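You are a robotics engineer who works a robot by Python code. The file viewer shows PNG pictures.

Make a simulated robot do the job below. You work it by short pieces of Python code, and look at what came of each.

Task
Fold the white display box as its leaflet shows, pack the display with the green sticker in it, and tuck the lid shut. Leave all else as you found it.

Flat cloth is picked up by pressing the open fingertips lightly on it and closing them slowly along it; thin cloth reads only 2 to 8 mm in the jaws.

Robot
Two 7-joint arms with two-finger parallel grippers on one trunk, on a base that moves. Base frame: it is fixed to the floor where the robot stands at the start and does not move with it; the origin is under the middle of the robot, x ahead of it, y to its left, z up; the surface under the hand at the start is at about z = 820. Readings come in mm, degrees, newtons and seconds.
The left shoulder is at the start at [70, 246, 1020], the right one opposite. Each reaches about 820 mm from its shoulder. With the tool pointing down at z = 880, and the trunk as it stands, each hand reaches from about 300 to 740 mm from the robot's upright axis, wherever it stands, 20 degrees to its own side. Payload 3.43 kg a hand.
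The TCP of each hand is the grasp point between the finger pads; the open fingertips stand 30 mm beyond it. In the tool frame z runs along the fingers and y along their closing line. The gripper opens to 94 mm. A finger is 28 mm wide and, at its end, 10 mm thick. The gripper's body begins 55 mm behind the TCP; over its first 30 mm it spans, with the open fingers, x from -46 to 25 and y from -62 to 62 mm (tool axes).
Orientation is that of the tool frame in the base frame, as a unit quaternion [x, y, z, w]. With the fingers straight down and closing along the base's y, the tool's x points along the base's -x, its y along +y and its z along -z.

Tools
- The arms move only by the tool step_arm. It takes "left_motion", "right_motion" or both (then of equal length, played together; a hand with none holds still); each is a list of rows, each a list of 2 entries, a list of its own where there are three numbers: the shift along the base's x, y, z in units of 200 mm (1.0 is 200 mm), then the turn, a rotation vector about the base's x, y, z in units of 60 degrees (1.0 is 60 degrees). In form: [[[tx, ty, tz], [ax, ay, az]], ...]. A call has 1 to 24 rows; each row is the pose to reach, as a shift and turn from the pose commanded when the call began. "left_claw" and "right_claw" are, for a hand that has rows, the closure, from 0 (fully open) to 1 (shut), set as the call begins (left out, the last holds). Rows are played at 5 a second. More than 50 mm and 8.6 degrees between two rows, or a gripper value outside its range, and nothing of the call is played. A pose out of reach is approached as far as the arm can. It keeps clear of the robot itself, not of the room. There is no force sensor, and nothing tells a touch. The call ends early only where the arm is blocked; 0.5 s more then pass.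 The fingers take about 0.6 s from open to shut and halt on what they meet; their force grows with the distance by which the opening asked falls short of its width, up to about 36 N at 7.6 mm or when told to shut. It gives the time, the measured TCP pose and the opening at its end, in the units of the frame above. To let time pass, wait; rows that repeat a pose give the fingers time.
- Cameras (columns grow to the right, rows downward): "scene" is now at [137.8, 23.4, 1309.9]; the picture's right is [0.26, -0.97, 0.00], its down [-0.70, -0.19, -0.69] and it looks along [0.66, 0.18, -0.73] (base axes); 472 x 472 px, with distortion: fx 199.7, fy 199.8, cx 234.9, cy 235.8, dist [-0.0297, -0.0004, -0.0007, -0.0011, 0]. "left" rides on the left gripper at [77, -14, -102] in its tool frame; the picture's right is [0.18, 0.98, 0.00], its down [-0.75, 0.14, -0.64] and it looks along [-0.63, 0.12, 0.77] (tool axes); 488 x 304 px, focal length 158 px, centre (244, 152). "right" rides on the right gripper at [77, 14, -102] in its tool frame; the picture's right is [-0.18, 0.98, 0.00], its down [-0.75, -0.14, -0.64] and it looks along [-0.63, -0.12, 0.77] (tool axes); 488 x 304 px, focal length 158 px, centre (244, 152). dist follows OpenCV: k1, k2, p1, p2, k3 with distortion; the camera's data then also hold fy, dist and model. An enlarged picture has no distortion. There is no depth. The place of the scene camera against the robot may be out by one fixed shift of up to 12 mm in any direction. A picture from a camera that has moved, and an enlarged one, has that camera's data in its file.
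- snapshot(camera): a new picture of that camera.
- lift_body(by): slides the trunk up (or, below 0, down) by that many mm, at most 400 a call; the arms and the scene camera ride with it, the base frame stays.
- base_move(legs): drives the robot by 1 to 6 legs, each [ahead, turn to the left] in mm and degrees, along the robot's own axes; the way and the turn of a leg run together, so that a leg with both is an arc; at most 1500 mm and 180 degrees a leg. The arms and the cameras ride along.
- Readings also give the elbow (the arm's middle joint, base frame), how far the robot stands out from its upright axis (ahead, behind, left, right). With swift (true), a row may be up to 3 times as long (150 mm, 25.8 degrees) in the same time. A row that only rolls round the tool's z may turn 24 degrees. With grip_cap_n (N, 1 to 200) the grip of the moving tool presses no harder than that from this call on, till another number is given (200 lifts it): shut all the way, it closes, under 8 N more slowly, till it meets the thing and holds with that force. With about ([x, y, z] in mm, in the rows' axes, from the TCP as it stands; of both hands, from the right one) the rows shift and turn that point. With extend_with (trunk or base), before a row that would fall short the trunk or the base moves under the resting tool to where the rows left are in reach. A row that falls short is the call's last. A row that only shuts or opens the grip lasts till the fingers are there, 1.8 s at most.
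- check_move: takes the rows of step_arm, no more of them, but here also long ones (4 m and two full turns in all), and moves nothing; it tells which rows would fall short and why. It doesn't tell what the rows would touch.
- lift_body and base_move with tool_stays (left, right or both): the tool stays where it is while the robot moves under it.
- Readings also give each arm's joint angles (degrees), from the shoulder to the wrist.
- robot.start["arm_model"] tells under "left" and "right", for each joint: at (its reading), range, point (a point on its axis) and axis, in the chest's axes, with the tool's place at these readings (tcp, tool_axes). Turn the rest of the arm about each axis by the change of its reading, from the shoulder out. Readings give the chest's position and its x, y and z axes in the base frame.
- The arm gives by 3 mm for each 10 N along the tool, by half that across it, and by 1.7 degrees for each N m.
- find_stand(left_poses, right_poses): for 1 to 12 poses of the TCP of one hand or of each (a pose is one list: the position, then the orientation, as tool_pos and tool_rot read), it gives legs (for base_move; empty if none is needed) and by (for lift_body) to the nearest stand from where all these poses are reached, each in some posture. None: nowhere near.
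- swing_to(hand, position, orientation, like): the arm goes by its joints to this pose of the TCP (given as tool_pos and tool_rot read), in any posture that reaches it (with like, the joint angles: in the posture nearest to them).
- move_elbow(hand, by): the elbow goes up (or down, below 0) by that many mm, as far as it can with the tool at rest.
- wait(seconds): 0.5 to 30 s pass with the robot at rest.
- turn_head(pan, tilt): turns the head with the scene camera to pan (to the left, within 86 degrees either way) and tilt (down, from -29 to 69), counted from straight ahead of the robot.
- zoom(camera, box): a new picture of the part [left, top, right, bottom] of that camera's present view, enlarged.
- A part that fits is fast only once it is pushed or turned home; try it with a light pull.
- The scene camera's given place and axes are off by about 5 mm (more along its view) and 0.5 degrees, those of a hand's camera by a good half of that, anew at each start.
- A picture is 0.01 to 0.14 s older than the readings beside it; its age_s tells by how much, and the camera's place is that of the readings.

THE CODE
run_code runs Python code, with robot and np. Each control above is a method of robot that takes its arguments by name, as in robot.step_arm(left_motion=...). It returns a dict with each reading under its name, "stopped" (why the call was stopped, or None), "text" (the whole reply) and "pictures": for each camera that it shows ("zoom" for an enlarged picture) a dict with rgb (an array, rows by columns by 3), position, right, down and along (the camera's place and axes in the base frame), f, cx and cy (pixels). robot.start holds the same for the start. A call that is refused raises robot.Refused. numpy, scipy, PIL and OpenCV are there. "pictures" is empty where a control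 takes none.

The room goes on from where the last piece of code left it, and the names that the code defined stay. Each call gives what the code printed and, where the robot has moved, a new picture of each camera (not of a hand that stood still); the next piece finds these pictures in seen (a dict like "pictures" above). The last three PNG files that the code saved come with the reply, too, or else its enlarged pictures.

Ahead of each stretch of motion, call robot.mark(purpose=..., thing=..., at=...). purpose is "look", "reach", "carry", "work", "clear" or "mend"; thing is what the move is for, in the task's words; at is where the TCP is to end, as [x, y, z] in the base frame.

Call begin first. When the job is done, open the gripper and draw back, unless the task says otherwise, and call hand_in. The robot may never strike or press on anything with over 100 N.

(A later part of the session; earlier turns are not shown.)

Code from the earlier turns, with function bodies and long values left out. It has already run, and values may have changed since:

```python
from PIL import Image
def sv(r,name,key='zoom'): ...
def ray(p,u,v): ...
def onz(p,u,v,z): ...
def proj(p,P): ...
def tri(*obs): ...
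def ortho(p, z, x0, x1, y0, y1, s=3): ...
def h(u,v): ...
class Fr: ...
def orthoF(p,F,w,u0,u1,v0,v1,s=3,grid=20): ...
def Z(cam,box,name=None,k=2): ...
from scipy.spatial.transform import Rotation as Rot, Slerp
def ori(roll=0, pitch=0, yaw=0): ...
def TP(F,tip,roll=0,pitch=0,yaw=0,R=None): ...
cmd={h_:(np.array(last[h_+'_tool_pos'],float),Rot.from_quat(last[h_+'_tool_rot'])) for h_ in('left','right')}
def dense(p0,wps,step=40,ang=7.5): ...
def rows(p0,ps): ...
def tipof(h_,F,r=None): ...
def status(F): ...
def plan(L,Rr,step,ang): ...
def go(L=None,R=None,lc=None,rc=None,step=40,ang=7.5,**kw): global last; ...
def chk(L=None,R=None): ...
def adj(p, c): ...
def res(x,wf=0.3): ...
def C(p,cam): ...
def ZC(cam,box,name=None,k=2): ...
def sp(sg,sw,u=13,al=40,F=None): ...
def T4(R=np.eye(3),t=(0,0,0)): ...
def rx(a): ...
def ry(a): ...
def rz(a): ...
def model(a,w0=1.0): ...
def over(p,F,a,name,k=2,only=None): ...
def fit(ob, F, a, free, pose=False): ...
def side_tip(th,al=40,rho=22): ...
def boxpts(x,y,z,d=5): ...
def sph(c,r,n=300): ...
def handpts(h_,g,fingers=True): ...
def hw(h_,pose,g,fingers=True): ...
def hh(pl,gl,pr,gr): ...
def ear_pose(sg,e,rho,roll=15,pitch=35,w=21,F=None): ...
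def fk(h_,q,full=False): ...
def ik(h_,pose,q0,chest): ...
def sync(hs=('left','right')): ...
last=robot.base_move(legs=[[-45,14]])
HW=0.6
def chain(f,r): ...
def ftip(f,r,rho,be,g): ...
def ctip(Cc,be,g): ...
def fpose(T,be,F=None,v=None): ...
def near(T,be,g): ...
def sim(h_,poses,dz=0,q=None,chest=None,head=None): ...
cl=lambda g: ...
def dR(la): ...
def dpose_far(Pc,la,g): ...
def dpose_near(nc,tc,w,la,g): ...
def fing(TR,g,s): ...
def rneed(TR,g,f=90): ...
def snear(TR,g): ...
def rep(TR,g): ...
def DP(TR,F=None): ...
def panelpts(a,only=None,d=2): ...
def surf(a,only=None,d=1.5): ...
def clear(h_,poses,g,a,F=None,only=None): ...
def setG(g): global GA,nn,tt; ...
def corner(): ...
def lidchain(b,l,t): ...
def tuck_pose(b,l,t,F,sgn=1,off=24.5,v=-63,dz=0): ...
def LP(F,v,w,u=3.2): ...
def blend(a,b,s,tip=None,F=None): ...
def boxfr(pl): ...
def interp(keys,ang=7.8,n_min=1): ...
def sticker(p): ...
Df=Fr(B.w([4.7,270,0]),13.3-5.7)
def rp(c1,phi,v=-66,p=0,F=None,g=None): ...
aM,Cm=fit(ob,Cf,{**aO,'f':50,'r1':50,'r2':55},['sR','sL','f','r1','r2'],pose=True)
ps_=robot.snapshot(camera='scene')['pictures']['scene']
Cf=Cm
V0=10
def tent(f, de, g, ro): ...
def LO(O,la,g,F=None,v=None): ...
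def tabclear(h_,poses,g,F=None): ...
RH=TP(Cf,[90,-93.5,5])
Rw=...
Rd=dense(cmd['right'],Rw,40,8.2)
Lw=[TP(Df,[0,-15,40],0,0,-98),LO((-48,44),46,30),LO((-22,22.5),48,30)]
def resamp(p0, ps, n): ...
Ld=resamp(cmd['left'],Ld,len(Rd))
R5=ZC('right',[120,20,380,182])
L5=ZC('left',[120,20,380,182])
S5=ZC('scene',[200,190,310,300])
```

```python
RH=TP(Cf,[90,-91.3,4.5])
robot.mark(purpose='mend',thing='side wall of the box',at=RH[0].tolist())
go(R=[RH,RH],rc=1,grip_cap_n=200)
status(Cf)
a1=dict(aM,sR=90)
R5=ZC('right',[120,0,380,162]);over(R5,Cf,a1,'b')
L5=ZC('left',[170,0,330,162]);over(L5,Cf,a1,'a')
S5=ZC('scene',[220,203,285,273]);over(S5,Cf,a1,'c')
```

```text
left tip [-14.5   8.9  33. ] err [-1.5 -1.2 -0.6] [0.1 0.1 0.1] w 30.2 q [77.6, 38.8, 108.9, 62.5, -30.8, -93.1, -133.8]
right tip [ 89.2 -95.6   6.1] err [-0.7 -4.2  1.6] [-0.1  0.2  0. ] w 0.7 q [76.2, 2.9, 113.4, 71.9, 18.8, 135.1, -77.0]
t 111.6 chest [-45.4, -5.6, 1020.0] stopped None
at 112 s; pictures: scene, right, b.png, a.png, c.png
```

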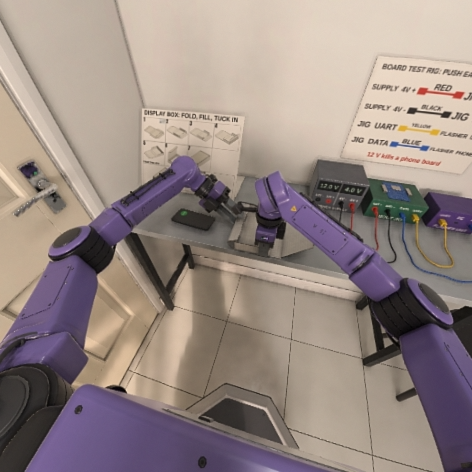

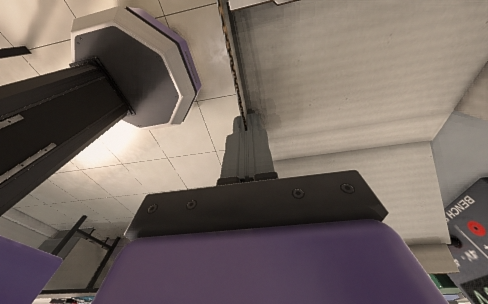

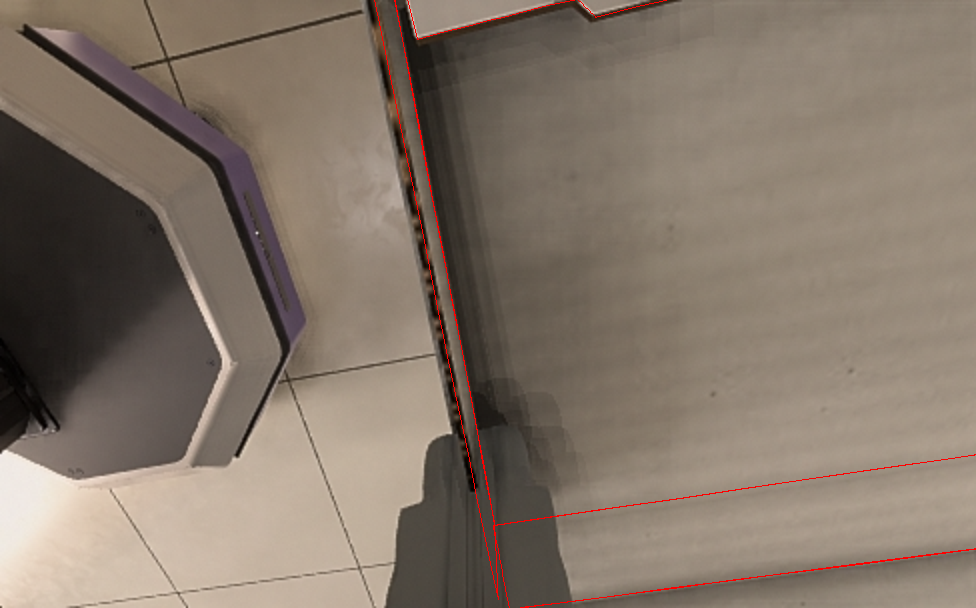

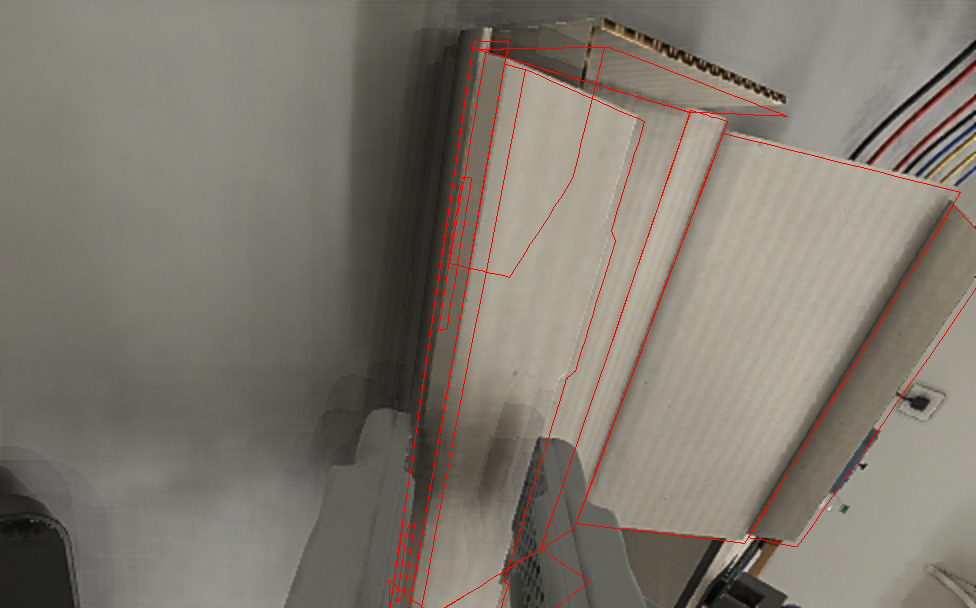

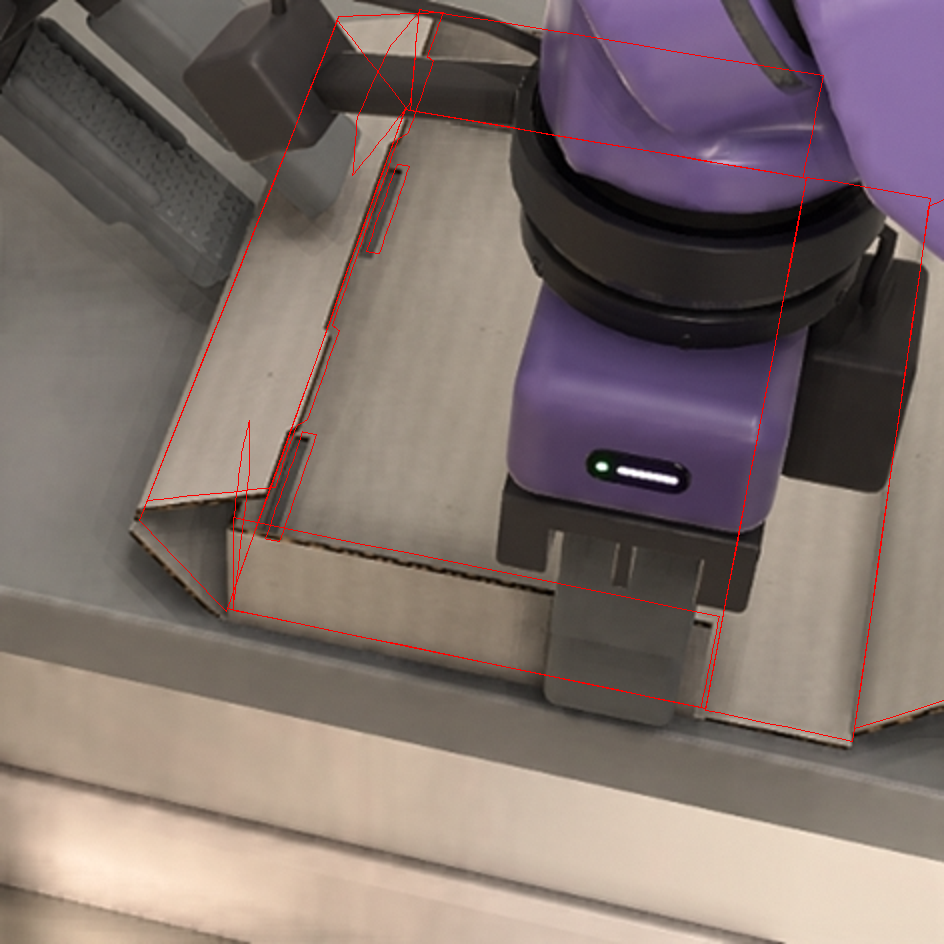

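```python
ps=[]
for k in ((52,-18,26,26),(56,-11,26,26),(60,-5,26,26),(65,3,26,26),(70,11,26,25.5),(74,18,26,25),(78,26,26,23.5),(82,35,26,20)):
    O,la,rho,r,ear=tent(*k); print(k,O.round(1),round(la,1),'rho',round(rho,1),'r',r); ps.append(LO(O,la,26))
print([hh(p,26,cmd['right'],1) for p in ps])
robot.mark(purpose='mend',thing='front wall of the box',at=ps[-1][0].tolist())
go(L=ps,lc=cl(26),ang=8.5)
status(Cf)
Cg=Fr(Cf.w([-1,-2,0]),Cf.th)
a1=dict(aM,sR=90,f=82,r1=66,r2=67,eL=88,eR=88)
R5=ZC('right',[120,0,380,162]);over(R5,Cg,a1,'b')
L5=ZC('left',[170,0,330,162]);over(L5,Cg,a1,'a')
S5=ZC('scene',[226,226,258,258],'c')
```

```text
(52, -18, 26, 26) [-16.6  20.6] 42.7 rho 23.0 r 110
(56, -11, 26, 26) [-15.2  21.7] 35.6 rho 23.5 r 113
(60, -5, 26, 26) [-13.6  22.7] 29.5 rho 23.8 r 115
(65, 3, 26, 26) [-11.7  23.8] 21.3 rho 24.3 r 118
(70, 11, 26, 25.5) [-9.4 24.3] 14.1 rho 24.8 r 121
(74, 18, 26, 25) [-7.6 24.4] 7.8 rho 25.4 r 124
(78, 26, 26, 23.5) [-5.6 23.4] 2.2 rho 26.4 r 128
(82, 35, 26, 20) [-3.5 20.3] -1.3 rho 28.3 r 133
[np.float64(48.0), np.float64(42.0), np.float64(33.0), np.float64(24.0), np.float64(18.0), np.float64(18.0), np.float64(17.0), np.float64(17.0)]
left tip [ 8.5  7.7 30.1] err [-1.2 -2.5 10.1] [ 0.3 -0.5  0.3] w 25.9 q [96.6, 18.3, 86.4, 57.5, -47.6, -113.1, -103.9]
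right tip [ 89.1 -95.3   6.1] err [-0.8 -4.2  1.6] [0.3 0.1 0. ] w 0.7 q [75.8, 2.8, 113.4, 71.8, 18.5, 134.5, -76.7]
t 113.7 chest [-47.0, -5.4, 1022.6] stopped None
at 114 s; pictures: scene, left, b.png, a.png, c.png
```

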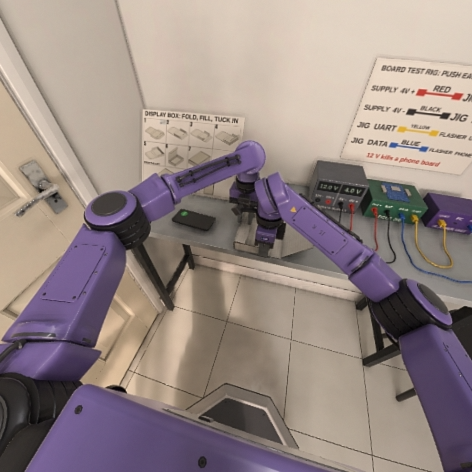

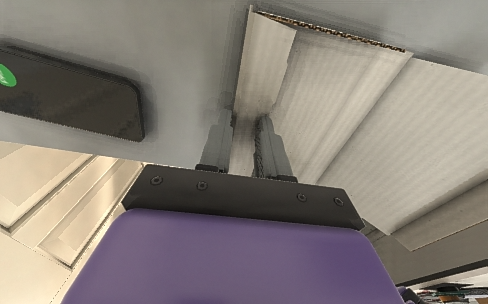

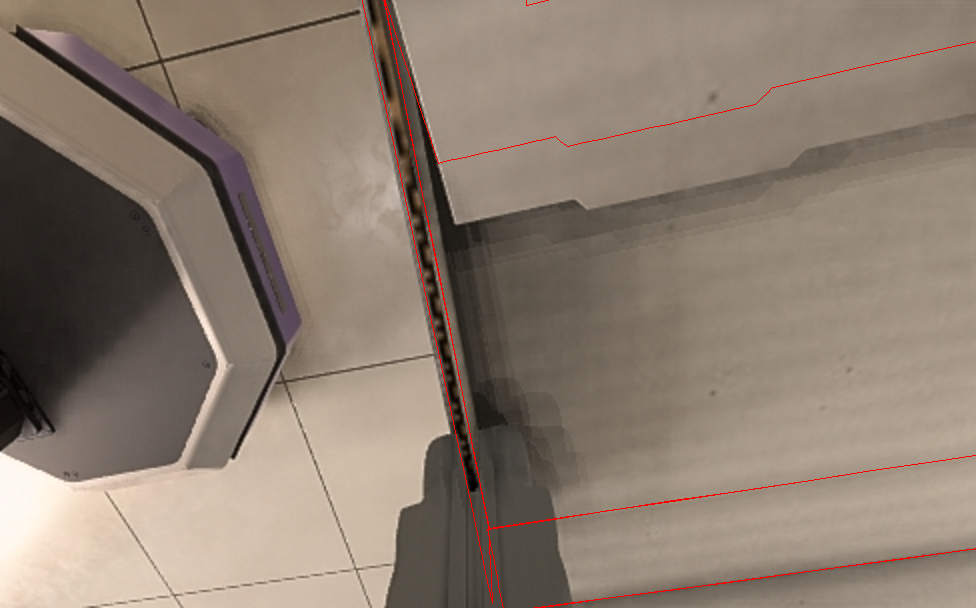

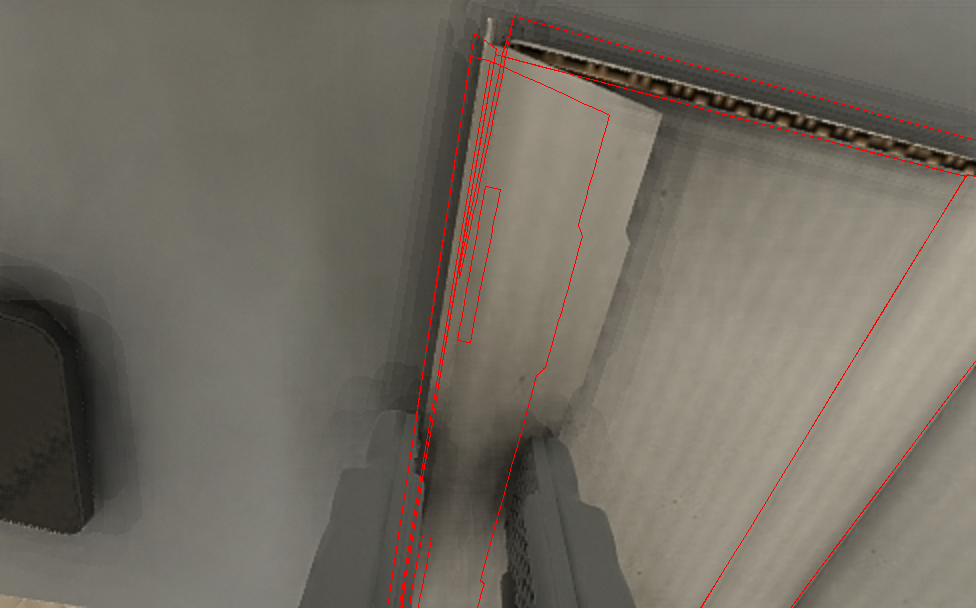

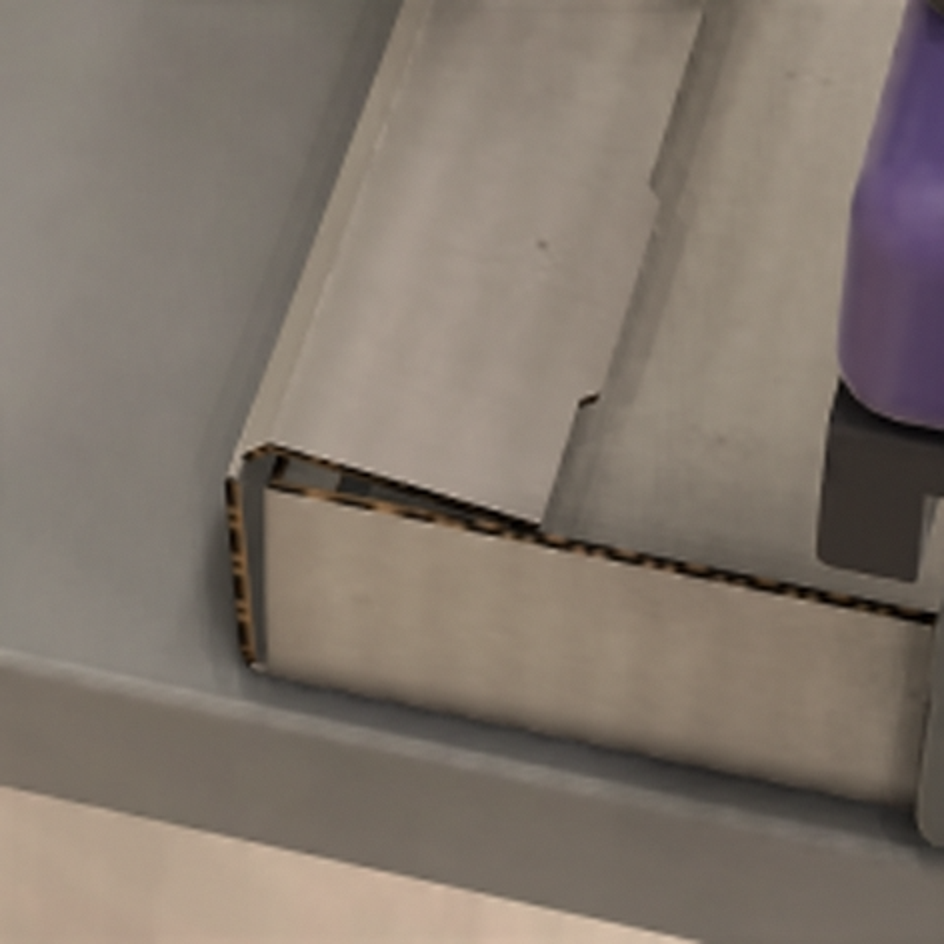

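```python
L5=ZC('left',[240,0,300,37],'a')
S6=ZC('scene',[231,238,247,254],'b')
L6=ZC('left',[170,0,430,162]);over(L6,Cg,dict(a1,f=86,r1=50,r2=58,sL=92),'c')
```

```text
at 114 s; pictures: a.png, b.png, c.png
```

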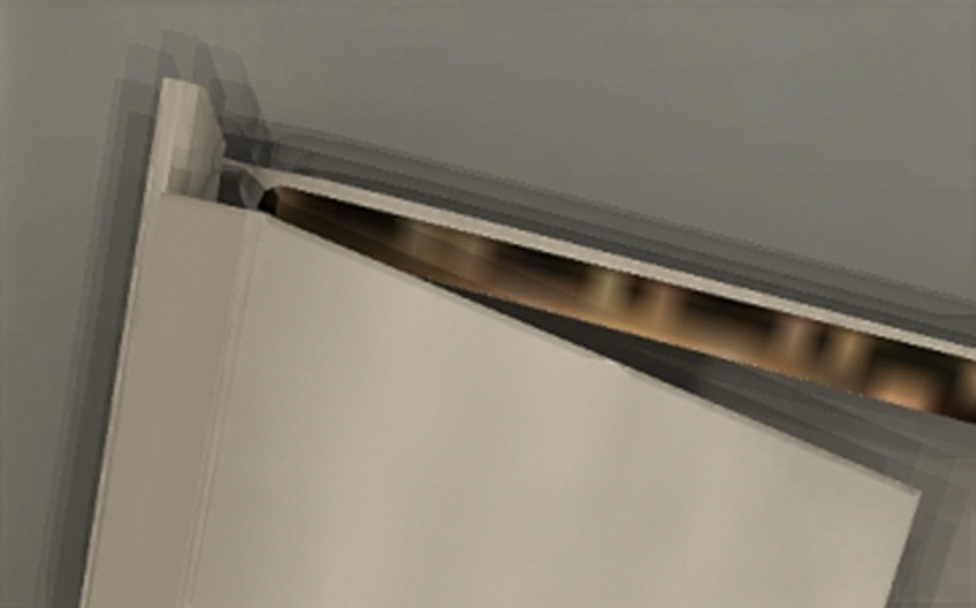

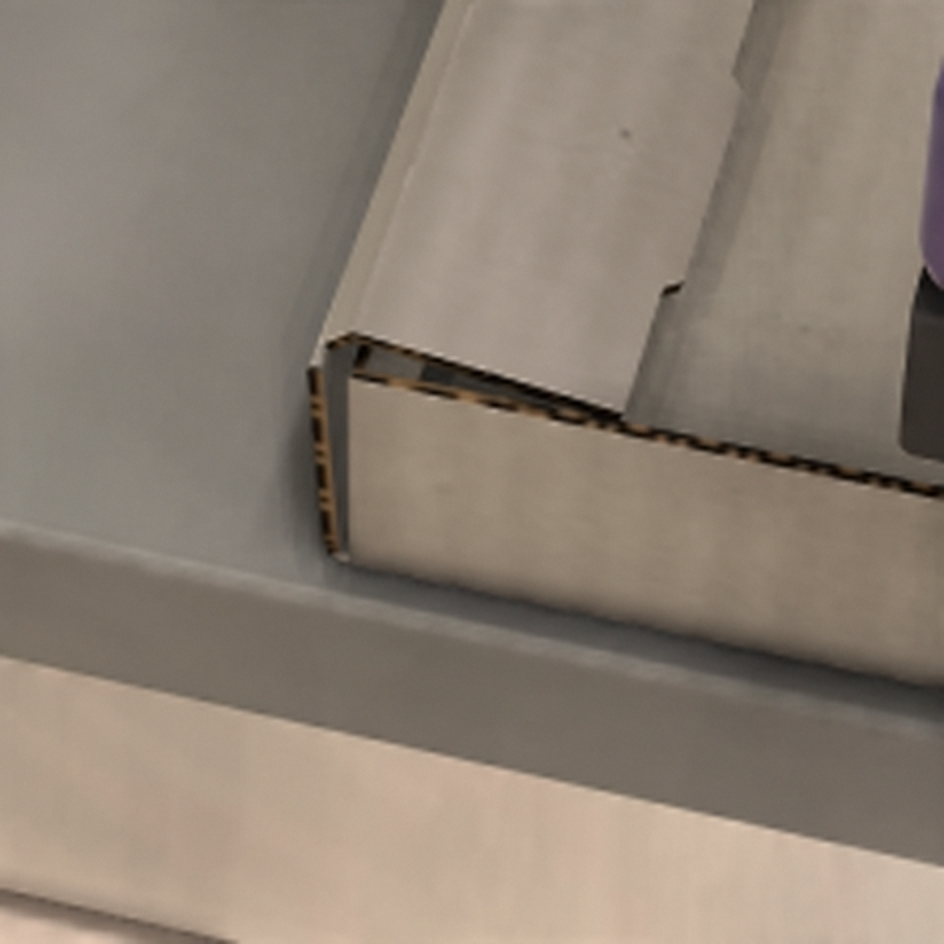

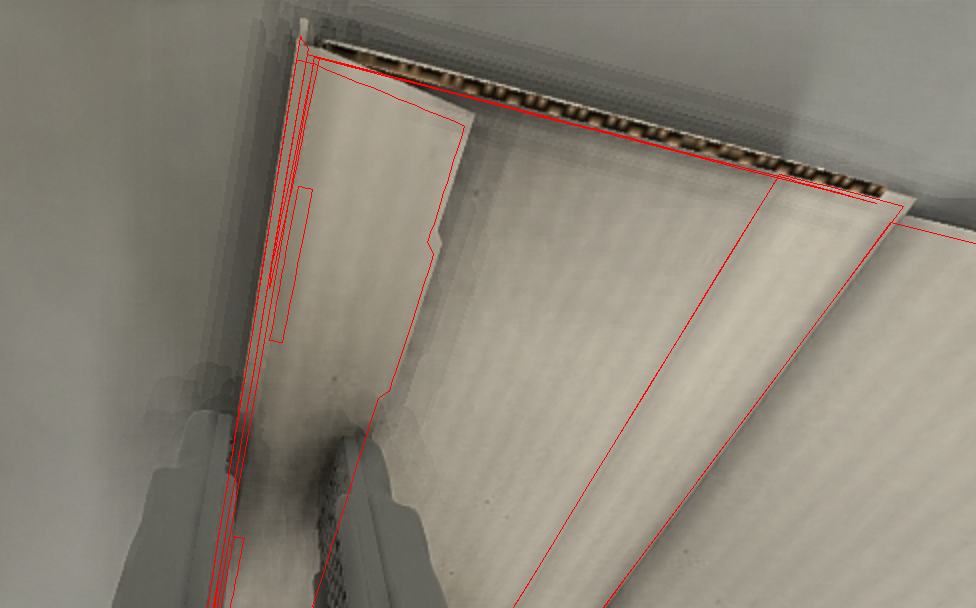

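```python
ps=[]
for k in ((84,18,26,26),(84,6,26,26.5),(84,-1,26,26.5)):
    O,la,rho,r,ear=tent(*k); print(k,O.round(1),round(la,1),'rho',round(rho,1),'r',r); ps.append(LO(O,la,26))
robot.mark(purpose='mend',thing='inner front wall of the box',at=ps[-1][0].tolist())
go(L=ps,ang=8.5)
status(Cf)
L5=ZC('left',[240,0,300,37],'a')
S6=ZC('scene',[226,226,258,258],'b')
L6=ZC('left',[170,0,430,162]);over(L6,Cg,dict(a1,f=84,r1=52,r2=55,sL=84),'c')
```

```text
(84, 18, 26, 26) [-3.5 26.4] 6.6 rho 23.6 r 114
(84, 6, 26, 26.5) [-3.5 26.9] 17.5 rho 21.9 r 102
(84, -1, 26, 26.5) [-3.5 26.9] 24.2 rho 21.0 r 95
left tip [ 7.3  8.6 31.3] err [-1.  -1.4 -0.9] [0.  0.1 0.1] w 26.2 q [88.2, 30.6, 98.5, 63.4, -43.5, -100.2, -117.1]
right tip [ 90.7 -93.9   6.9] err [ 0.8 -2.6  2.4] [0.  0.2 0. ] w 0.7 q [75.8, 2.9, 113.4, 71.9, 18.6, 134.7, -76.7]
t 114.9 chest [-44.4, -4.1, 1025.7] stopped None
at 115 s; pictures: scene, left, a.png, b.png, c.png
```

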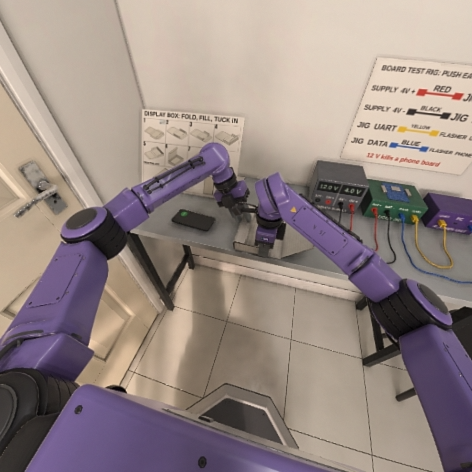

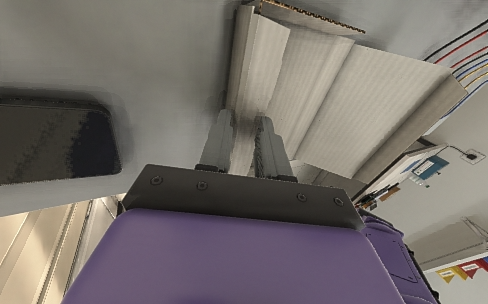

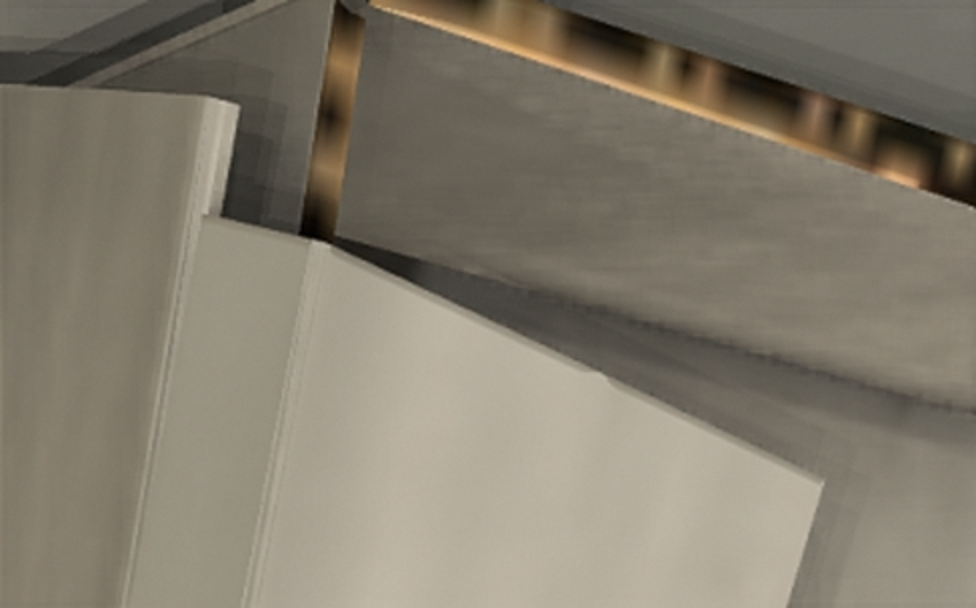

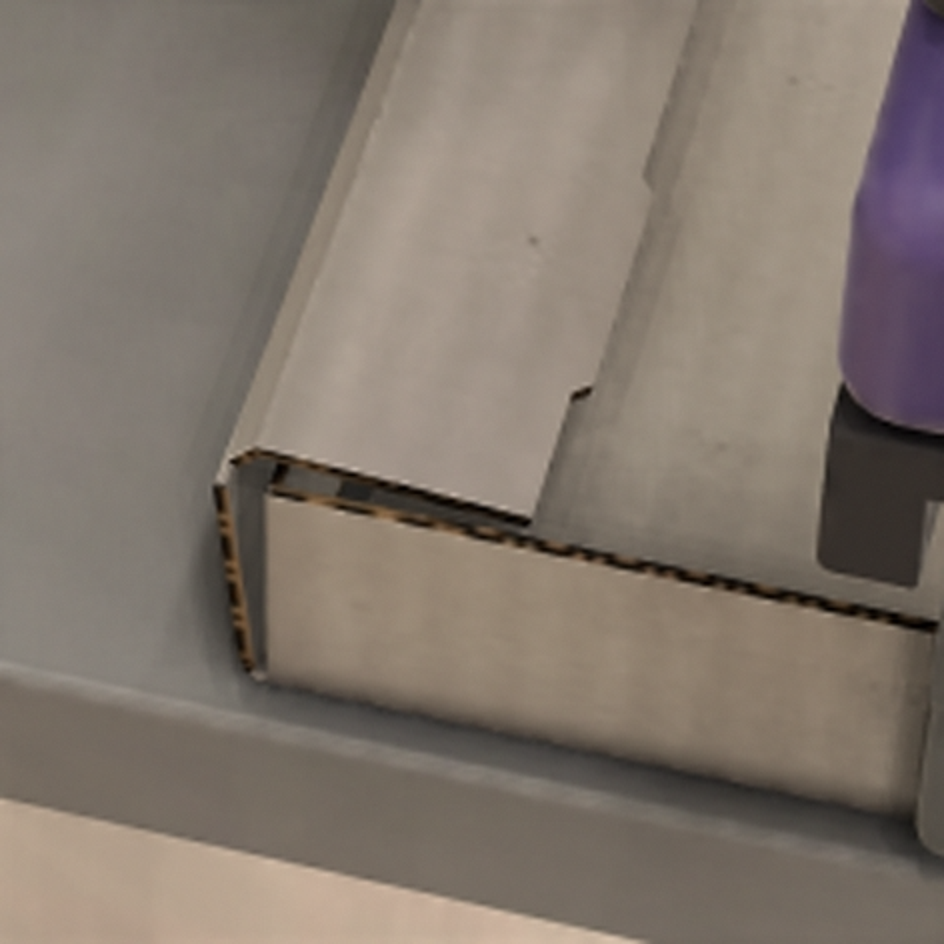

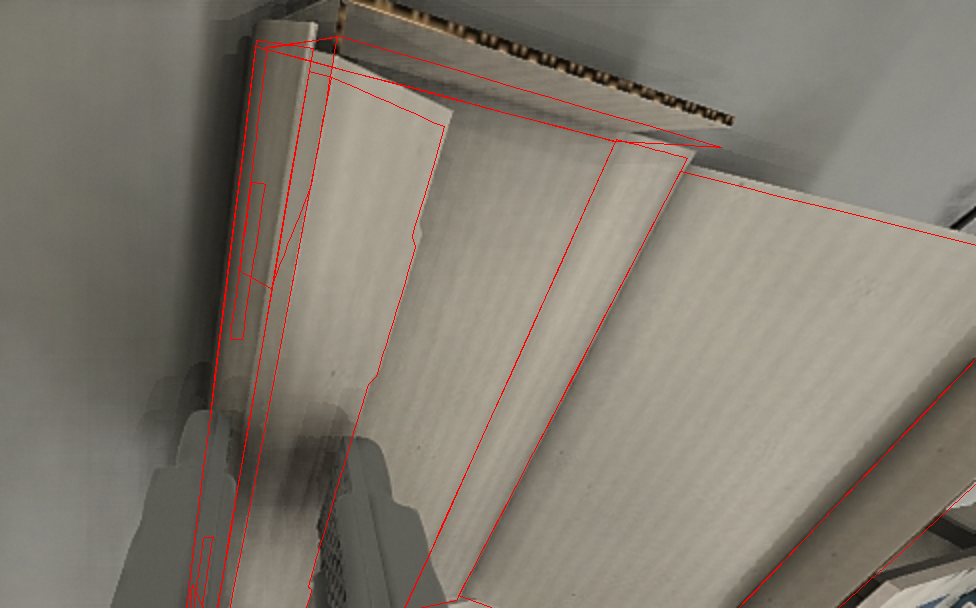

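```python
ps=[]
for k in ((88,7,26,26.5),(91.5,15,26,26.5),(92,22,26,26),(91.5,29,26,24),(90,35,26,21),(86,39,26,19)):
    O,la,rho,r,ear=tent(*k); print(k,O.round(1),round(la,1),'rho',round(rho,1),'r',r); ps.append(LO(O,la,26))
robot.mark(purpose='mend',thing='inner front wall of the box',at=ps[-1][0].tolist())
go(L=ps,ang=8.5)
status(Cf)
L5=ZC('left',[240,0,300,37],'a')
S6=ZC('scene',[226,226,258,258],'b')
L6=ZC('left',[170,0,430,162]);over(L6,Cg,dict(a1,f=86,r1=65,r2=68,sL=88),'c')
```

```text
(88, 7, 26, 26.5) [-1.7 27.1] 16.4 rho 21.5 r 99
(91.5, 15, 26, 26.5) [-0.1 27.1] 8.5 rho 22.1 r 103.5
(92, 22, 26, 26) [ 0.2 26.6] 2.7 rho 23.0 r 110
(91.5, 29, 26, 24) [-0.1 24.6] -0.3 rho 24.2 r 117.5
(90, 35, 26, 21) [-0.8 21.6] -0.9 rho 26.0 r 125
(86, 39, 26, 19) [-2.1 19.5] -3.3 rho 28.5 r 133
left tip [10.6  8.9 21. ] err [-0.3 -1.1  2.2] [0.1 0.  0. ] w 26.2 q [96.9, 16.6, 85.0, 56.6, -47.8, -114.0, -103.1]
right tip [ 90.9 -93.9   6.9] err [ 1.  -2.7  2.4] [ 0.2  0.1 -0.2] w 0.7 q [76.5, 2.8, 113.5, 71.8, 18.7, 135.2, -76.8]
t 116.6 chest [-45.2, -6.4, 1019.4] stopped None
at 117 s; pictures: scene, left, a.png, b.png, c.png
```

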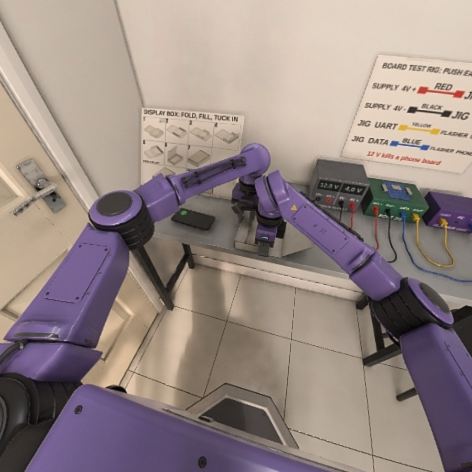

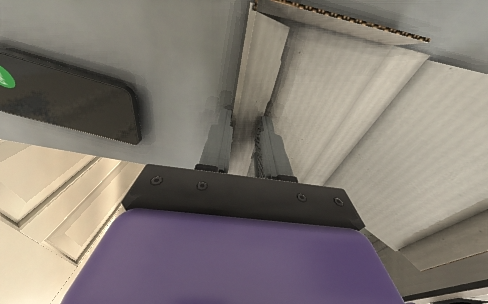

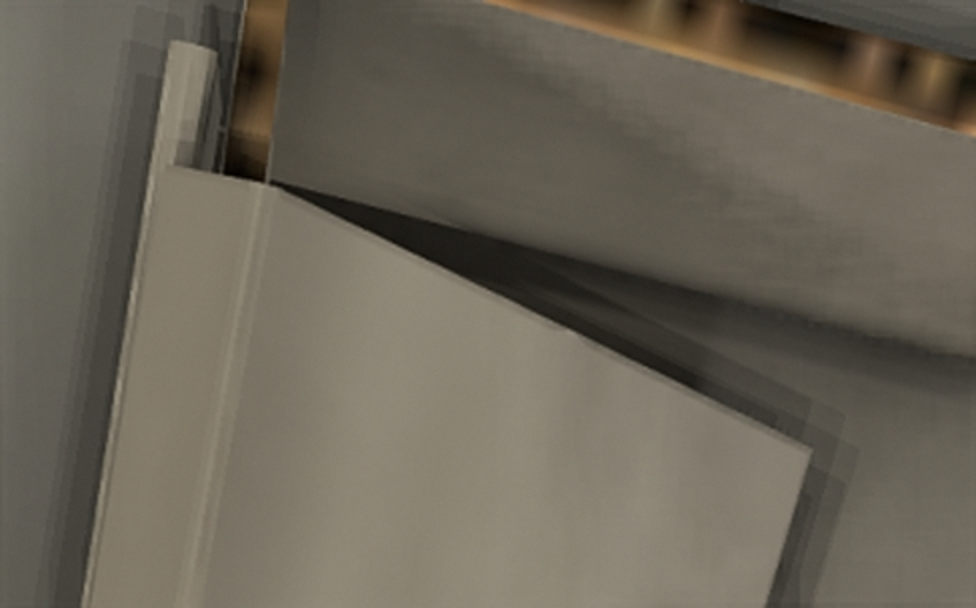

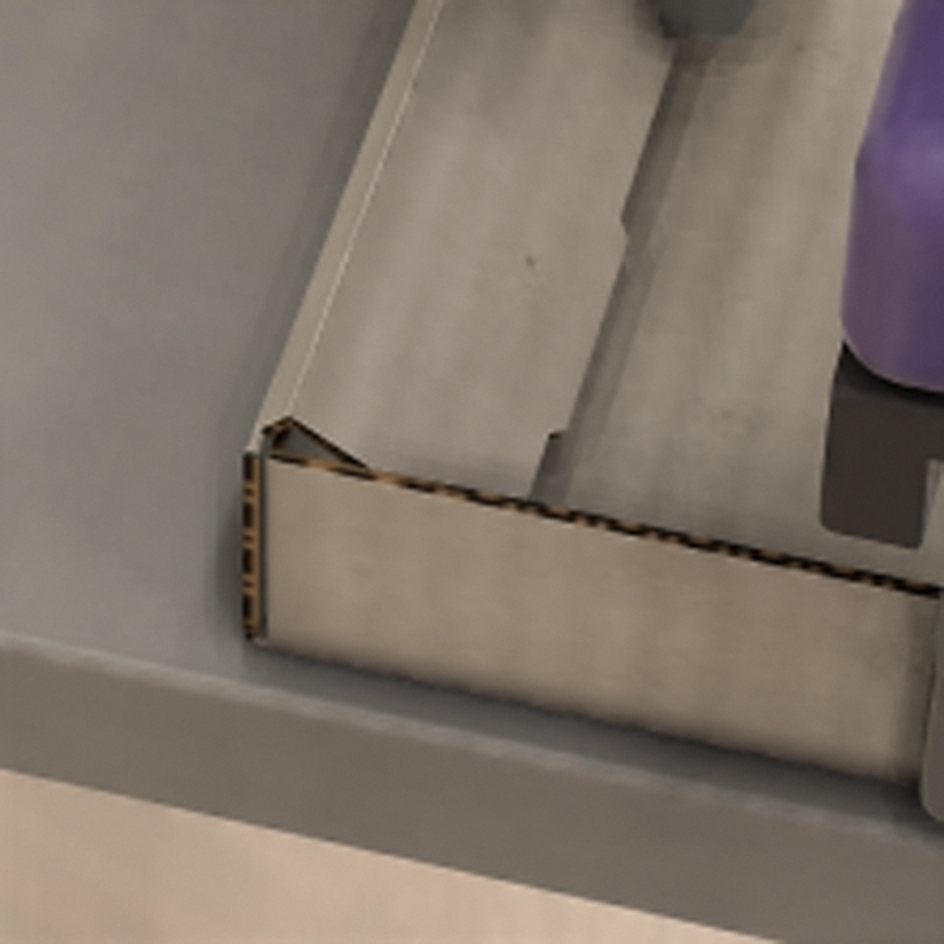

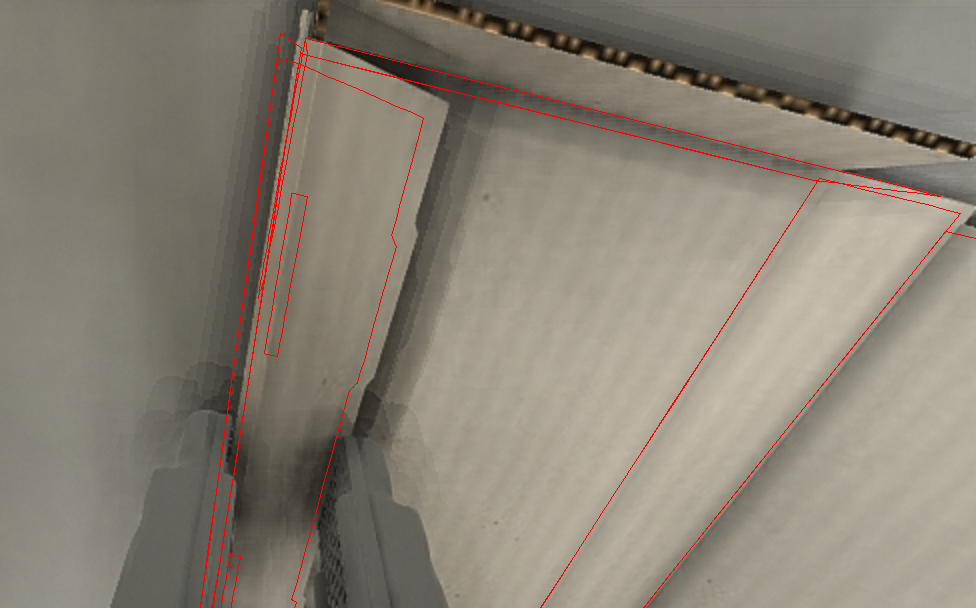

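```python
L7=ZC('left',[200,0,460,162])
a2=dict(aM,sR=90,f=91,r1=41,r2=88,sL=80,eL=90,eR=90)
ob=[(L6,'inner',11,(318,40)),(L6,'inner',10,(448,102)),(L6,'inner',9,(415,224)),(L6,'inner',8,(418,233)),(L6,'inner',7,(373,378)),(L6,'inner',6,(365,385)),(L6,'front',2,(305,11)),(L6,'sideL',3,(843,170))]
a2,Cl=fit(ob,Cf,a2,['r2'],pose=True)
over(L7,Cl,a2,'a')
e=np.array(last['left_tool_pos'])-cmd['left'][0]; e[2]=0
Ck=Fr(Cl.o-e,Cl.th); print(Cf.l(Ck.o),Ck.th-Cf.th, Ck.l(cmd['left'][0]+30*cmd['left'][1].as_matrix()[:,2]))
def diag(ga,c1,g,lean,F):
    # c1: the inner finger's pad corner at the tip that bears on the inner wall
    Rl=rx(lean)@rz(-ga)@ori(0,0,-90)
    return TP(F,np.array(c1,float)+13*Rl[:,0]-g/2*Rl[:,1],R=Rl)
for lean in (0,5,10):
    print(lean); sim('left',[diag(0,(23,63,21),26,lean,Ck),diag(30,(14,66,18),26,lean,Ck),diag(62,(15,71,14),26,lean,Ck)])
```

```text
{'r2': 87.5, 'du': 0.7, 'dv': 1.0, 'dth': 0.1} res mm [1.7, 0.6, 0.2, -0.0, -0.4, -0.3, -0.1, 0.3, 0.7, -0.9, 0.5, -0.5, 1.8, 0.5, -3.6, -1.9]
[1.0326195  2.19176665 0.        ] 0.0571783943611166 [ 9.87994542  7.79837753 18.75098939]
0
[  94.   -5.   87.   11.  -50. -111. -128.] 11.7 elb [355. 191.  20.] wr [684. 126.  42.]
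[  93.   -5.   95.   11.  -59. -110. -159.] 16.9 elb [355. 192.  18.] wr [684. 128.  39.]
[  82.    0.  133.   32.  -90. -124. -172.] 34.0 elb [359. 226. -23.] wr [670. 114.  37.]
5
[  95.    0.   86.   22.  -52. -107. -125.] 0.0 elb [359. 218.  23.] wr [680. 123.  43.]
[  93.   -5.   94.   12.  -60. -107. -159.] 3.3 elb [355. 192.  19.] wr [684. 125.  40.]
[  81.    3.  129.   37.  -90. -121. -172.] 24.7 elb [359. 237. -28.] wr [664. 112.  37.]
10
[  96.   10.   86.   41.  -58. -101. -118.] 0.0 elb [359. 269.  26.] wr [661. 123.  42.]
[  94.    8.   89.   36.  -60. -101. -151.] 0.0 elb [360. 255.  21.] wr [669. 124.  39.]
[  80.    6.  125.   43.  -90. -117. -172.] 16.6 elb [359. 251. -33.] wr [656. 110.  36.]
at 117 s; pictures: a.png
```

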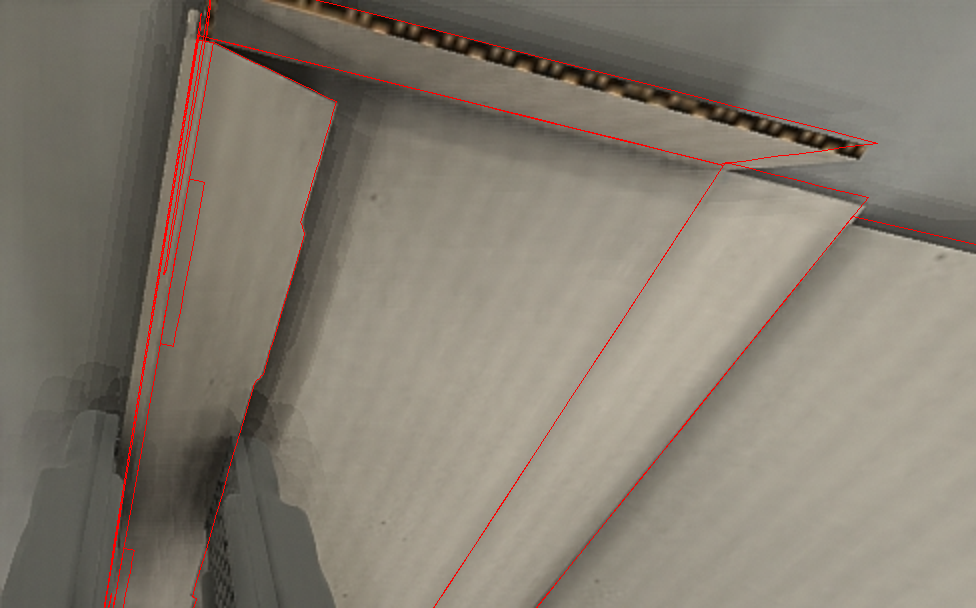

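```python
am=robot.start['arm_model']['left']
print(am.keys() if isinstance(am,dict) else type(am))
try: print([j['range'] for j in am['joints']])
except Exception as e: print(am)
for lean in (8,14):
    chk(L=[diag(0,(23,63,21),26,lean,Ck),diag(30,(14,66,18),26,lean,Ck),diag(45,(14,70,16),26,lean,Ck),diag(52,(14,71,15),26,lean,Ck),diag(62,(15,71,14),26,lean,Ck)])
print(last['text'][-900:])
```

```text
dict_keys(['at', 'range', 'point', 'axis', 'slides', 'tcp', 'tool_axes'])
{'at': [169.6, -3.99, -26.56, 101.08, 33.17, -84.86, -3.84], 'range': [[-66.0, 170.0], [-23.0, 147.0], [-147.0, 147.0], [2.0, 144.0], [-164.0, 164.0], [-164.0, 164.0], [-172.0, 172.0]], 'point': [[69.9, 177.0, 0.1], [69.9, 246.2, 0.1], [85.5, 240.2, 85.3], [148.2, 239.3, 280.3], [247.8, 288.1, 274.2], [437.6, 390.7, 202.1], [437.6, 390.7, 147.1]], 'axis': [[0.0, -1.0, -0.0001], [-0.9836, 0.0, 0.1804], [-0.1799, 0.0696, -0.9812], [-0.4285, 0.8923, 0.1419], [-0.8343, -0.4511, 0.317], [0.0576, -0.8641, 0.5001], [-0.0004, -0.0002, 1.0]], 'slides': [False, False, False, False, False, False, False], 'tcp': [437.6, 390.7, 12.1], 'tool_axes': [[-1.0, 0.0001, -0.0004], [0.0001, 1.0, 0.0002], [0.0004, 0.0002, -1.0]]}
left hand would fall short: row 5 (row 5: joint 7 at its end (1 is at the shoulder); short by 5.0 mm and 12.0 degrees; another posture of the arm reaches the last pose; with extend_with the robot looks for a place from which the rows are in reach)
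left hand would fall short: row 5 (row 5: joint 7 at its end (1 is at the shoulder); short by 2.0 mm and 4.0 degrees; another posture of the arm reaches the last pose; with extend_with the robot looks for a place from which the rows are in reach)
time_s: 116.6
left_tool_pos: [537.2, 263.6, 871.9]
left_tool_rot: [0.993, 0.119, -0.003, -0.029]
left_gripper_width: 26.2
left_joint angles: [96.9, 16.6, 85.0, 56.6, -47.8, -114.0, -103.1]
left_elbow: [227.6, 373.0, 1050.8]
right_tool_pos: [455.8, 162.9, 857.9]
right_tool_rot: [0.62, 0.785, 0.002, 0.0]
right_gripper_width: 0.7
right_joint angles: [76.5, 2.8, 113.5, 71.8, 18.7, 135.2, -76.8]
right_elbow: [354.2, -144.4, 960.9]
left joints allow a turn about the tool's z of: [80.0, -320.0]
trunk travel left (down, up): [-601.0, 239.0]
robot x, y, heading: [-43.8, -7.6, 13.9]
stands out: [734.0, 272.0, 371.0, 313.0]
chest position: [-45.2, -6.4, 1019.4]
chest axes: [[0.9704, 0.2414, 0.0005], [-0.2414, 0.9704, 0.0002], [-0.0005, -0.0003, 1.0]]
head pan, tilt: [14.9, 46.7]
at 117 s; pictures: scene
```

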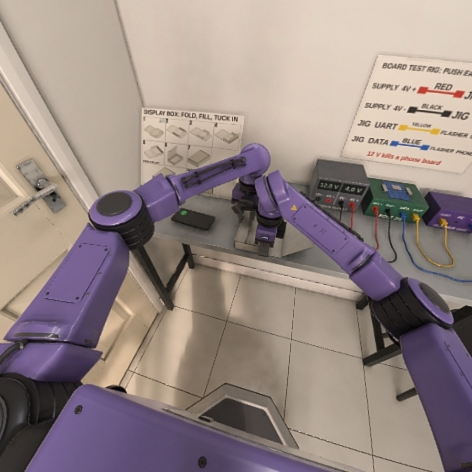

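```python
def Rd_(ga,lean): return rx(lean)@rz(-ga)@ori(0,0,-90)
def outer_touch(T,Rl,g):
    # shift along u at which the outer finger just touches the upright outer wall
    P=fing((T,Rl),g,-1); m=(P[:,1]<94.5)&(P[:,2]<33.3)
    return -0.75-P[m,0].max() if m.any() else None
def rep2(T,Rl,g):
    c1=T+g/2*Rl[:,1]-13*Rl[:,0]; c2=T+g/2*Rl[:,1]+13*Rl[:,0]; o1=T-g/2*Rl[:,1]-13*Rl[:,0]
    print('T',T.round(1),'c1',c1.round(1),'c2',c2.round(1),'o1',o1.round(1),'r',rneed((T,Rl),g),'s,f',snear((T,Rl),g))
path=[]
g=26
for ga,lean,v1,w1 in ((0,3,15,19.5),(0,7,35,19),(0,10,54,18.5),(3,12,63,18),(10,13,64,18),(17,14,64.5,18),(24,14,66,17.5),(31,14,67.5,17),(38,14,69,16),(45,14,70.5,15),(51,14,71.5,14),(56,14,72,13)):
    Rl=Rd_(ga,lean); T=np.array([20,v1,w1])+13*Rl[:,0]-g/2*Rl[:,1]
    T[0]+=outer_touch(T,Rl,g); print(ga,end=' '); rep2(T,Rl,g); path.append((T,Rl))
Rl=Rd_(57,14)
for u1,v1,w1 in ((15,73.5,12),(18.5,74.5,11.5),(18.5,73.5,11)):
    T=np.array([u1,v1,w1])+13*Rl[:,0]-g/2*Rl[:,1]; rep2(T,Rl,g)
```

```text
0 T [12.2 28.  20.2] c1 [25.2 15.  19.5] c2 [25.2 41.  20.9] o1 [-0.7 15.  19.5] r (np.float64(127.0), np.float64(27.0)) s,f (None, np.float64(90.0))
0 T [12.2 47.9 20.6] c1 [25.2 35.  19. ] c2 [25.2 60.8 22.2] o1 [-0.7 35.  19. ] r (np.float64(128.0), np.float64(27.0)) s,f (None, np.float64(90.0))
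0 T [12.2 66.8 20.8] c1 [25.2 54.  18.5] c2 [25.2 79.6 23. ] o1 [-0.8 54.  18.5] r (np.float64(129.0), np.float64(27.0)) s,f (None, np.float64(90.0))
3 T [11.6 76.4 20.8] c1 [23.9 63.  18. ] c2 [25.2 88.4 23.4] o1 [-2.1 64.3 18.3] r (np.float64(132.0), np.float64(27.0)) s,f (None, np.float64(90.0))
10 T [ 9.8 78.7 21.4] c1 [20.3 64.  18. ] c2 [24.9 88.9 23.8] o1 [-5.3 68.4 19. ] r (np.float64(137.0), np.float64(24.0)) s,f (None, np.float64(90.0))
17 T [ 7.9 80.3 21.9] c1 [16.5 64.5 18. ] c2 [24.1 88.6 24. ] o1 [-8.4 71.9 19.8] r (np.float64(144.0), np.float64(21.0)) s,f (None, np.float64(90.0))
24 T [ 7.3 82.7 21.7] c1 [13.9 66.  17.5] c2 [24.4 89.  23.2] o1 [-9.9 76.3 20.1] r (np.float64(151.0), np.float64(20.0)) s,f (None, np.float64(90.0))
31 T [ 7.3 84.8 21.3] c1 [11.8 67.5 17. ] c2 [25.2 89.1 22.4] o1 [-10.5  80.5  20.2] r (np.float64(157.0), np.float64(19.0)) s,f (np.float64(82.0), np.float64(90.0))
38 T [ 7.5 86.7 20.4] c1 [ 9.8 69.  16. ] c2 [25.8 88.9 21. ] o1 [-10.7  84.5  19.9] r (np.float64(164.0), np.float64(19.0)) s,f (np.float64(83.0), np.float64(90.0))
45 T [ 8.7 88.3 19.4] c1 [ 8.7 70.5 15. ] c2 [27.1 88.3 19.4] o1 [-9.7 88.3 19.4] r (np.float64(168.0), np.float64(20.0)) s,f (np.float64(85.0), np.float64(90.0))
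51 T [ 9.3 89.2 18.4] c1 [ 7.4 71.5 14. ] c2 [27.6 87.4 18. ] o1 [-8.9 91.1 18.9] r (np.float64(172.0), np.float64(20.0)) s,f (np.float64(85.0), np.float64(90.0))
56 T [ 9.7 89.5 17.4] c1 [ 6.2 72.  13. ] c2 [27.8 86.1 16.5] o1 [-8.3 92.9 18.2] r (np.float64(175.0), np.float64(21.0)) s,f (np.float64(86.0), np.float64(90.0))
T [18.8 90.9 16.4] c1 [15.  73.5 12. ] c2 [36.8 87.2 15.4] o1 [ 0.8 94.7 17.3] r (np.float64(155.0), np.float64(25.0)) s,f (np.float64(91.0), np.float64(102.0))
T [22.3 91.9 15.9] c1 [18.5 74.5 11.5] c2 [40.3 88.2 14.9] o1 [ 4.3 95.7 16.8] r (np.float64(149.0), np.float64(27.0)) s,f (np.float64(90.0), np.float64(106.0))
T [22.3 90.9 15.4] c1 [18.5 73.5 11. ] c2 [40.3 87.2 14.4] o1 [ 4.3 94.7 16.3] r (np.float64(149.0), np.float64(28.0)) s,f (np.float64(91.0), np.float64(109.0))
at 117 s; pictures: none, as the robot has not moved
```

```python
hd=np.radians(last['robot x, y, heading'][2])
for d in (70,95):
    ch=np.array(last['chest position'])+d*np.array([np.cos(hd),np.sin(hd),0]); print(d)
    sim('left',[cmd['left'],diag(0,(23,63,21),26,0,Ck),diag(30,(14,66,18),26,0,Ck),diag(62,(15,71,14),26,0,Ck),diag(66,(15,71,14),26,0,Ck)],chest=ch)
    sim('right',[cmd['right'],TP(Cf,[2,-70,33],15),cmd['right']]+Rd[::-1][3::4]+[rp((208,31),0,-66),rp((150,80),10,-66),rp((90,90),50,-66),rp((50,45),85,-66,8)],chest=ch)
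```

```text
70
[ 100.   29.   83.   82.  -47. -112.  -91.] 0.0 elb [335. 359.  42.] wr [561. 111.  40.]
[  96.   19.   86.   58.  -47. -112. -105.] 0.0 elb [352. 312.  30.] wr [630. 123.  43.]
[  93.   17.   91.   55.  -51. -115. -135.] 0.0 elb [355. 304.  18.] wr [637. 124.  40.]
[  79.   11.  121.   51.  -68. -133. -159.] 0.0 elb [357. 274. -38.] wr [642. 113.  36.]
[  75.    7.  132.   51.  -75. -140. -160.] 0.0 elb [355. 260. -56.] wr [642. 112.  36.]
[ 73.   7. 113.  89.  17. 140. -69.] 0.0 elb [ 351. -256.  -75.] wr [460.  45.  26.]
[ 78.  -8. 110.  78.   8. 134. -62.] 0.0 elb [ 349. -180.  -49.] wr [424. 133.  47.]
[ 73.   7. 112.  89.  18. 140. -69.] 0.0 elb [ 351. -257.  -74.] wr [460.  45.  26.]
[ 79.  12. 111. 100.  16. 142. -69.] 0.0 elb [ 356. -279.  -45.] wr [414.  32.  67.]
[ 95.  14.  92. 114.  10. 145. -77.] 0.0 elb [ 357. -288.   25.] wr [327.  47.  32.]
[110.  12.  72. 129.  -0. 144. -80.] 0.0 elb [ 345. -277.   89.] wr [251.  20. -36.]
[121.   4.  47. 140. -20. 142. -75.] 0.0 elb [ 328. -243.  134.] wr [ 221.  -56. -123.]
[123.   1.  30. 136. -34. 134. -72.] 0.0 elb [ 327. -236.  135.] wr [ 264. -105. -167.]
[129.   1.  44. 134. -20. 128. -87.] 0.0 elb [ 310. -231.  164.] wr [ 265.  -47. -113.]
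[ 133.   -8.   53.  125.   -4.  122. -127.] 0.0 elb [ 288. -181.  181.] wr [265.  25. -83.]
[ 128.  -16.   56.  113.    8.  113. -161.] 0.0 elb [ 293. -144.  156.] wr [267.  83. -90.]
95
[ 101.   32.   82.   89.  -47. -111.  -88.] 0.0 elb [327. 374.  46.] wr [536. 111.  40.]
[  97.   24.   85.   68.  -47. -111. -100.] 0.0 elb [345. 336.  34.] wr [605. 123.  43.]
[  94.   23.   91.   65.  -50. -114. -129.] 0.0 elb [348. 330.  19.] wr [612. 124.  40.]
[  86.   19.  103.   63.  -56. -123. -157.] 0.0 elb [353. 314. -11.] wr [617. 113.  36.]
[  81.   17.  113.   63.  -60. -130. -158.] 0.0 elb [352. 307. -34.] wr [617. 112.  36.]
[ 72.   8. 112.  95.  17. 142. -66.] 0.0 elb [ 349. -262.  -80.] wr [435.  45.  26.]
[ 78.  -7. 109.  84.   8. 136. -60.] 0.0 elb [ 349. -184.  -52.] wr [399. 133.  47.]
[ 72.   9. 112.  95.  17. 142. -66.] 0.0 elb [ 349. -262.  -80.] wr [435.  45.  26.]
[ 78.  12. 111. 105.  16. 145. -66.] 0.0 elb [ 355. -281.  -47.] wr [389.  32.  67.]
[ 96.  13.  91. 118.  11. 147. -74.] 0.0 elb [ 357. -285.   29.] wr [302.  47.  32.]
[112.   9.  72. 132.   1. 147. -77.] 0.0 elb [ 343. -264.   98.] wr [226.  20. -36.]
[124.  -2.  48. 143. -16. 145. -72.] 0.0 elb [ 321. -216.  144.] wr [ 196.  -56. -123.]
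[125.  -6.  30. 139. -30. 139. -68.] 0.0 elb [ 318. -200.  145.] wr [ 239. -105. -167.]
[132.  -4.  45. 137. -17. 132. -84.] 0.0 elb [ 298. -207.  177.] wr [ 240.  -47. -113.]
[ 133.   -9.   56.  128.   -6.  128. -130.] 0.0 elb [ 288. -178.  180.] wr [240.  25. -83.]
[ 130.  -17.   58.  116.    9.  117. -161.] 0.0 elb [ 287. -137.  160.] wr [242.  83. -90.]
at 117 s; pictures: none, as the robot has not moved
```

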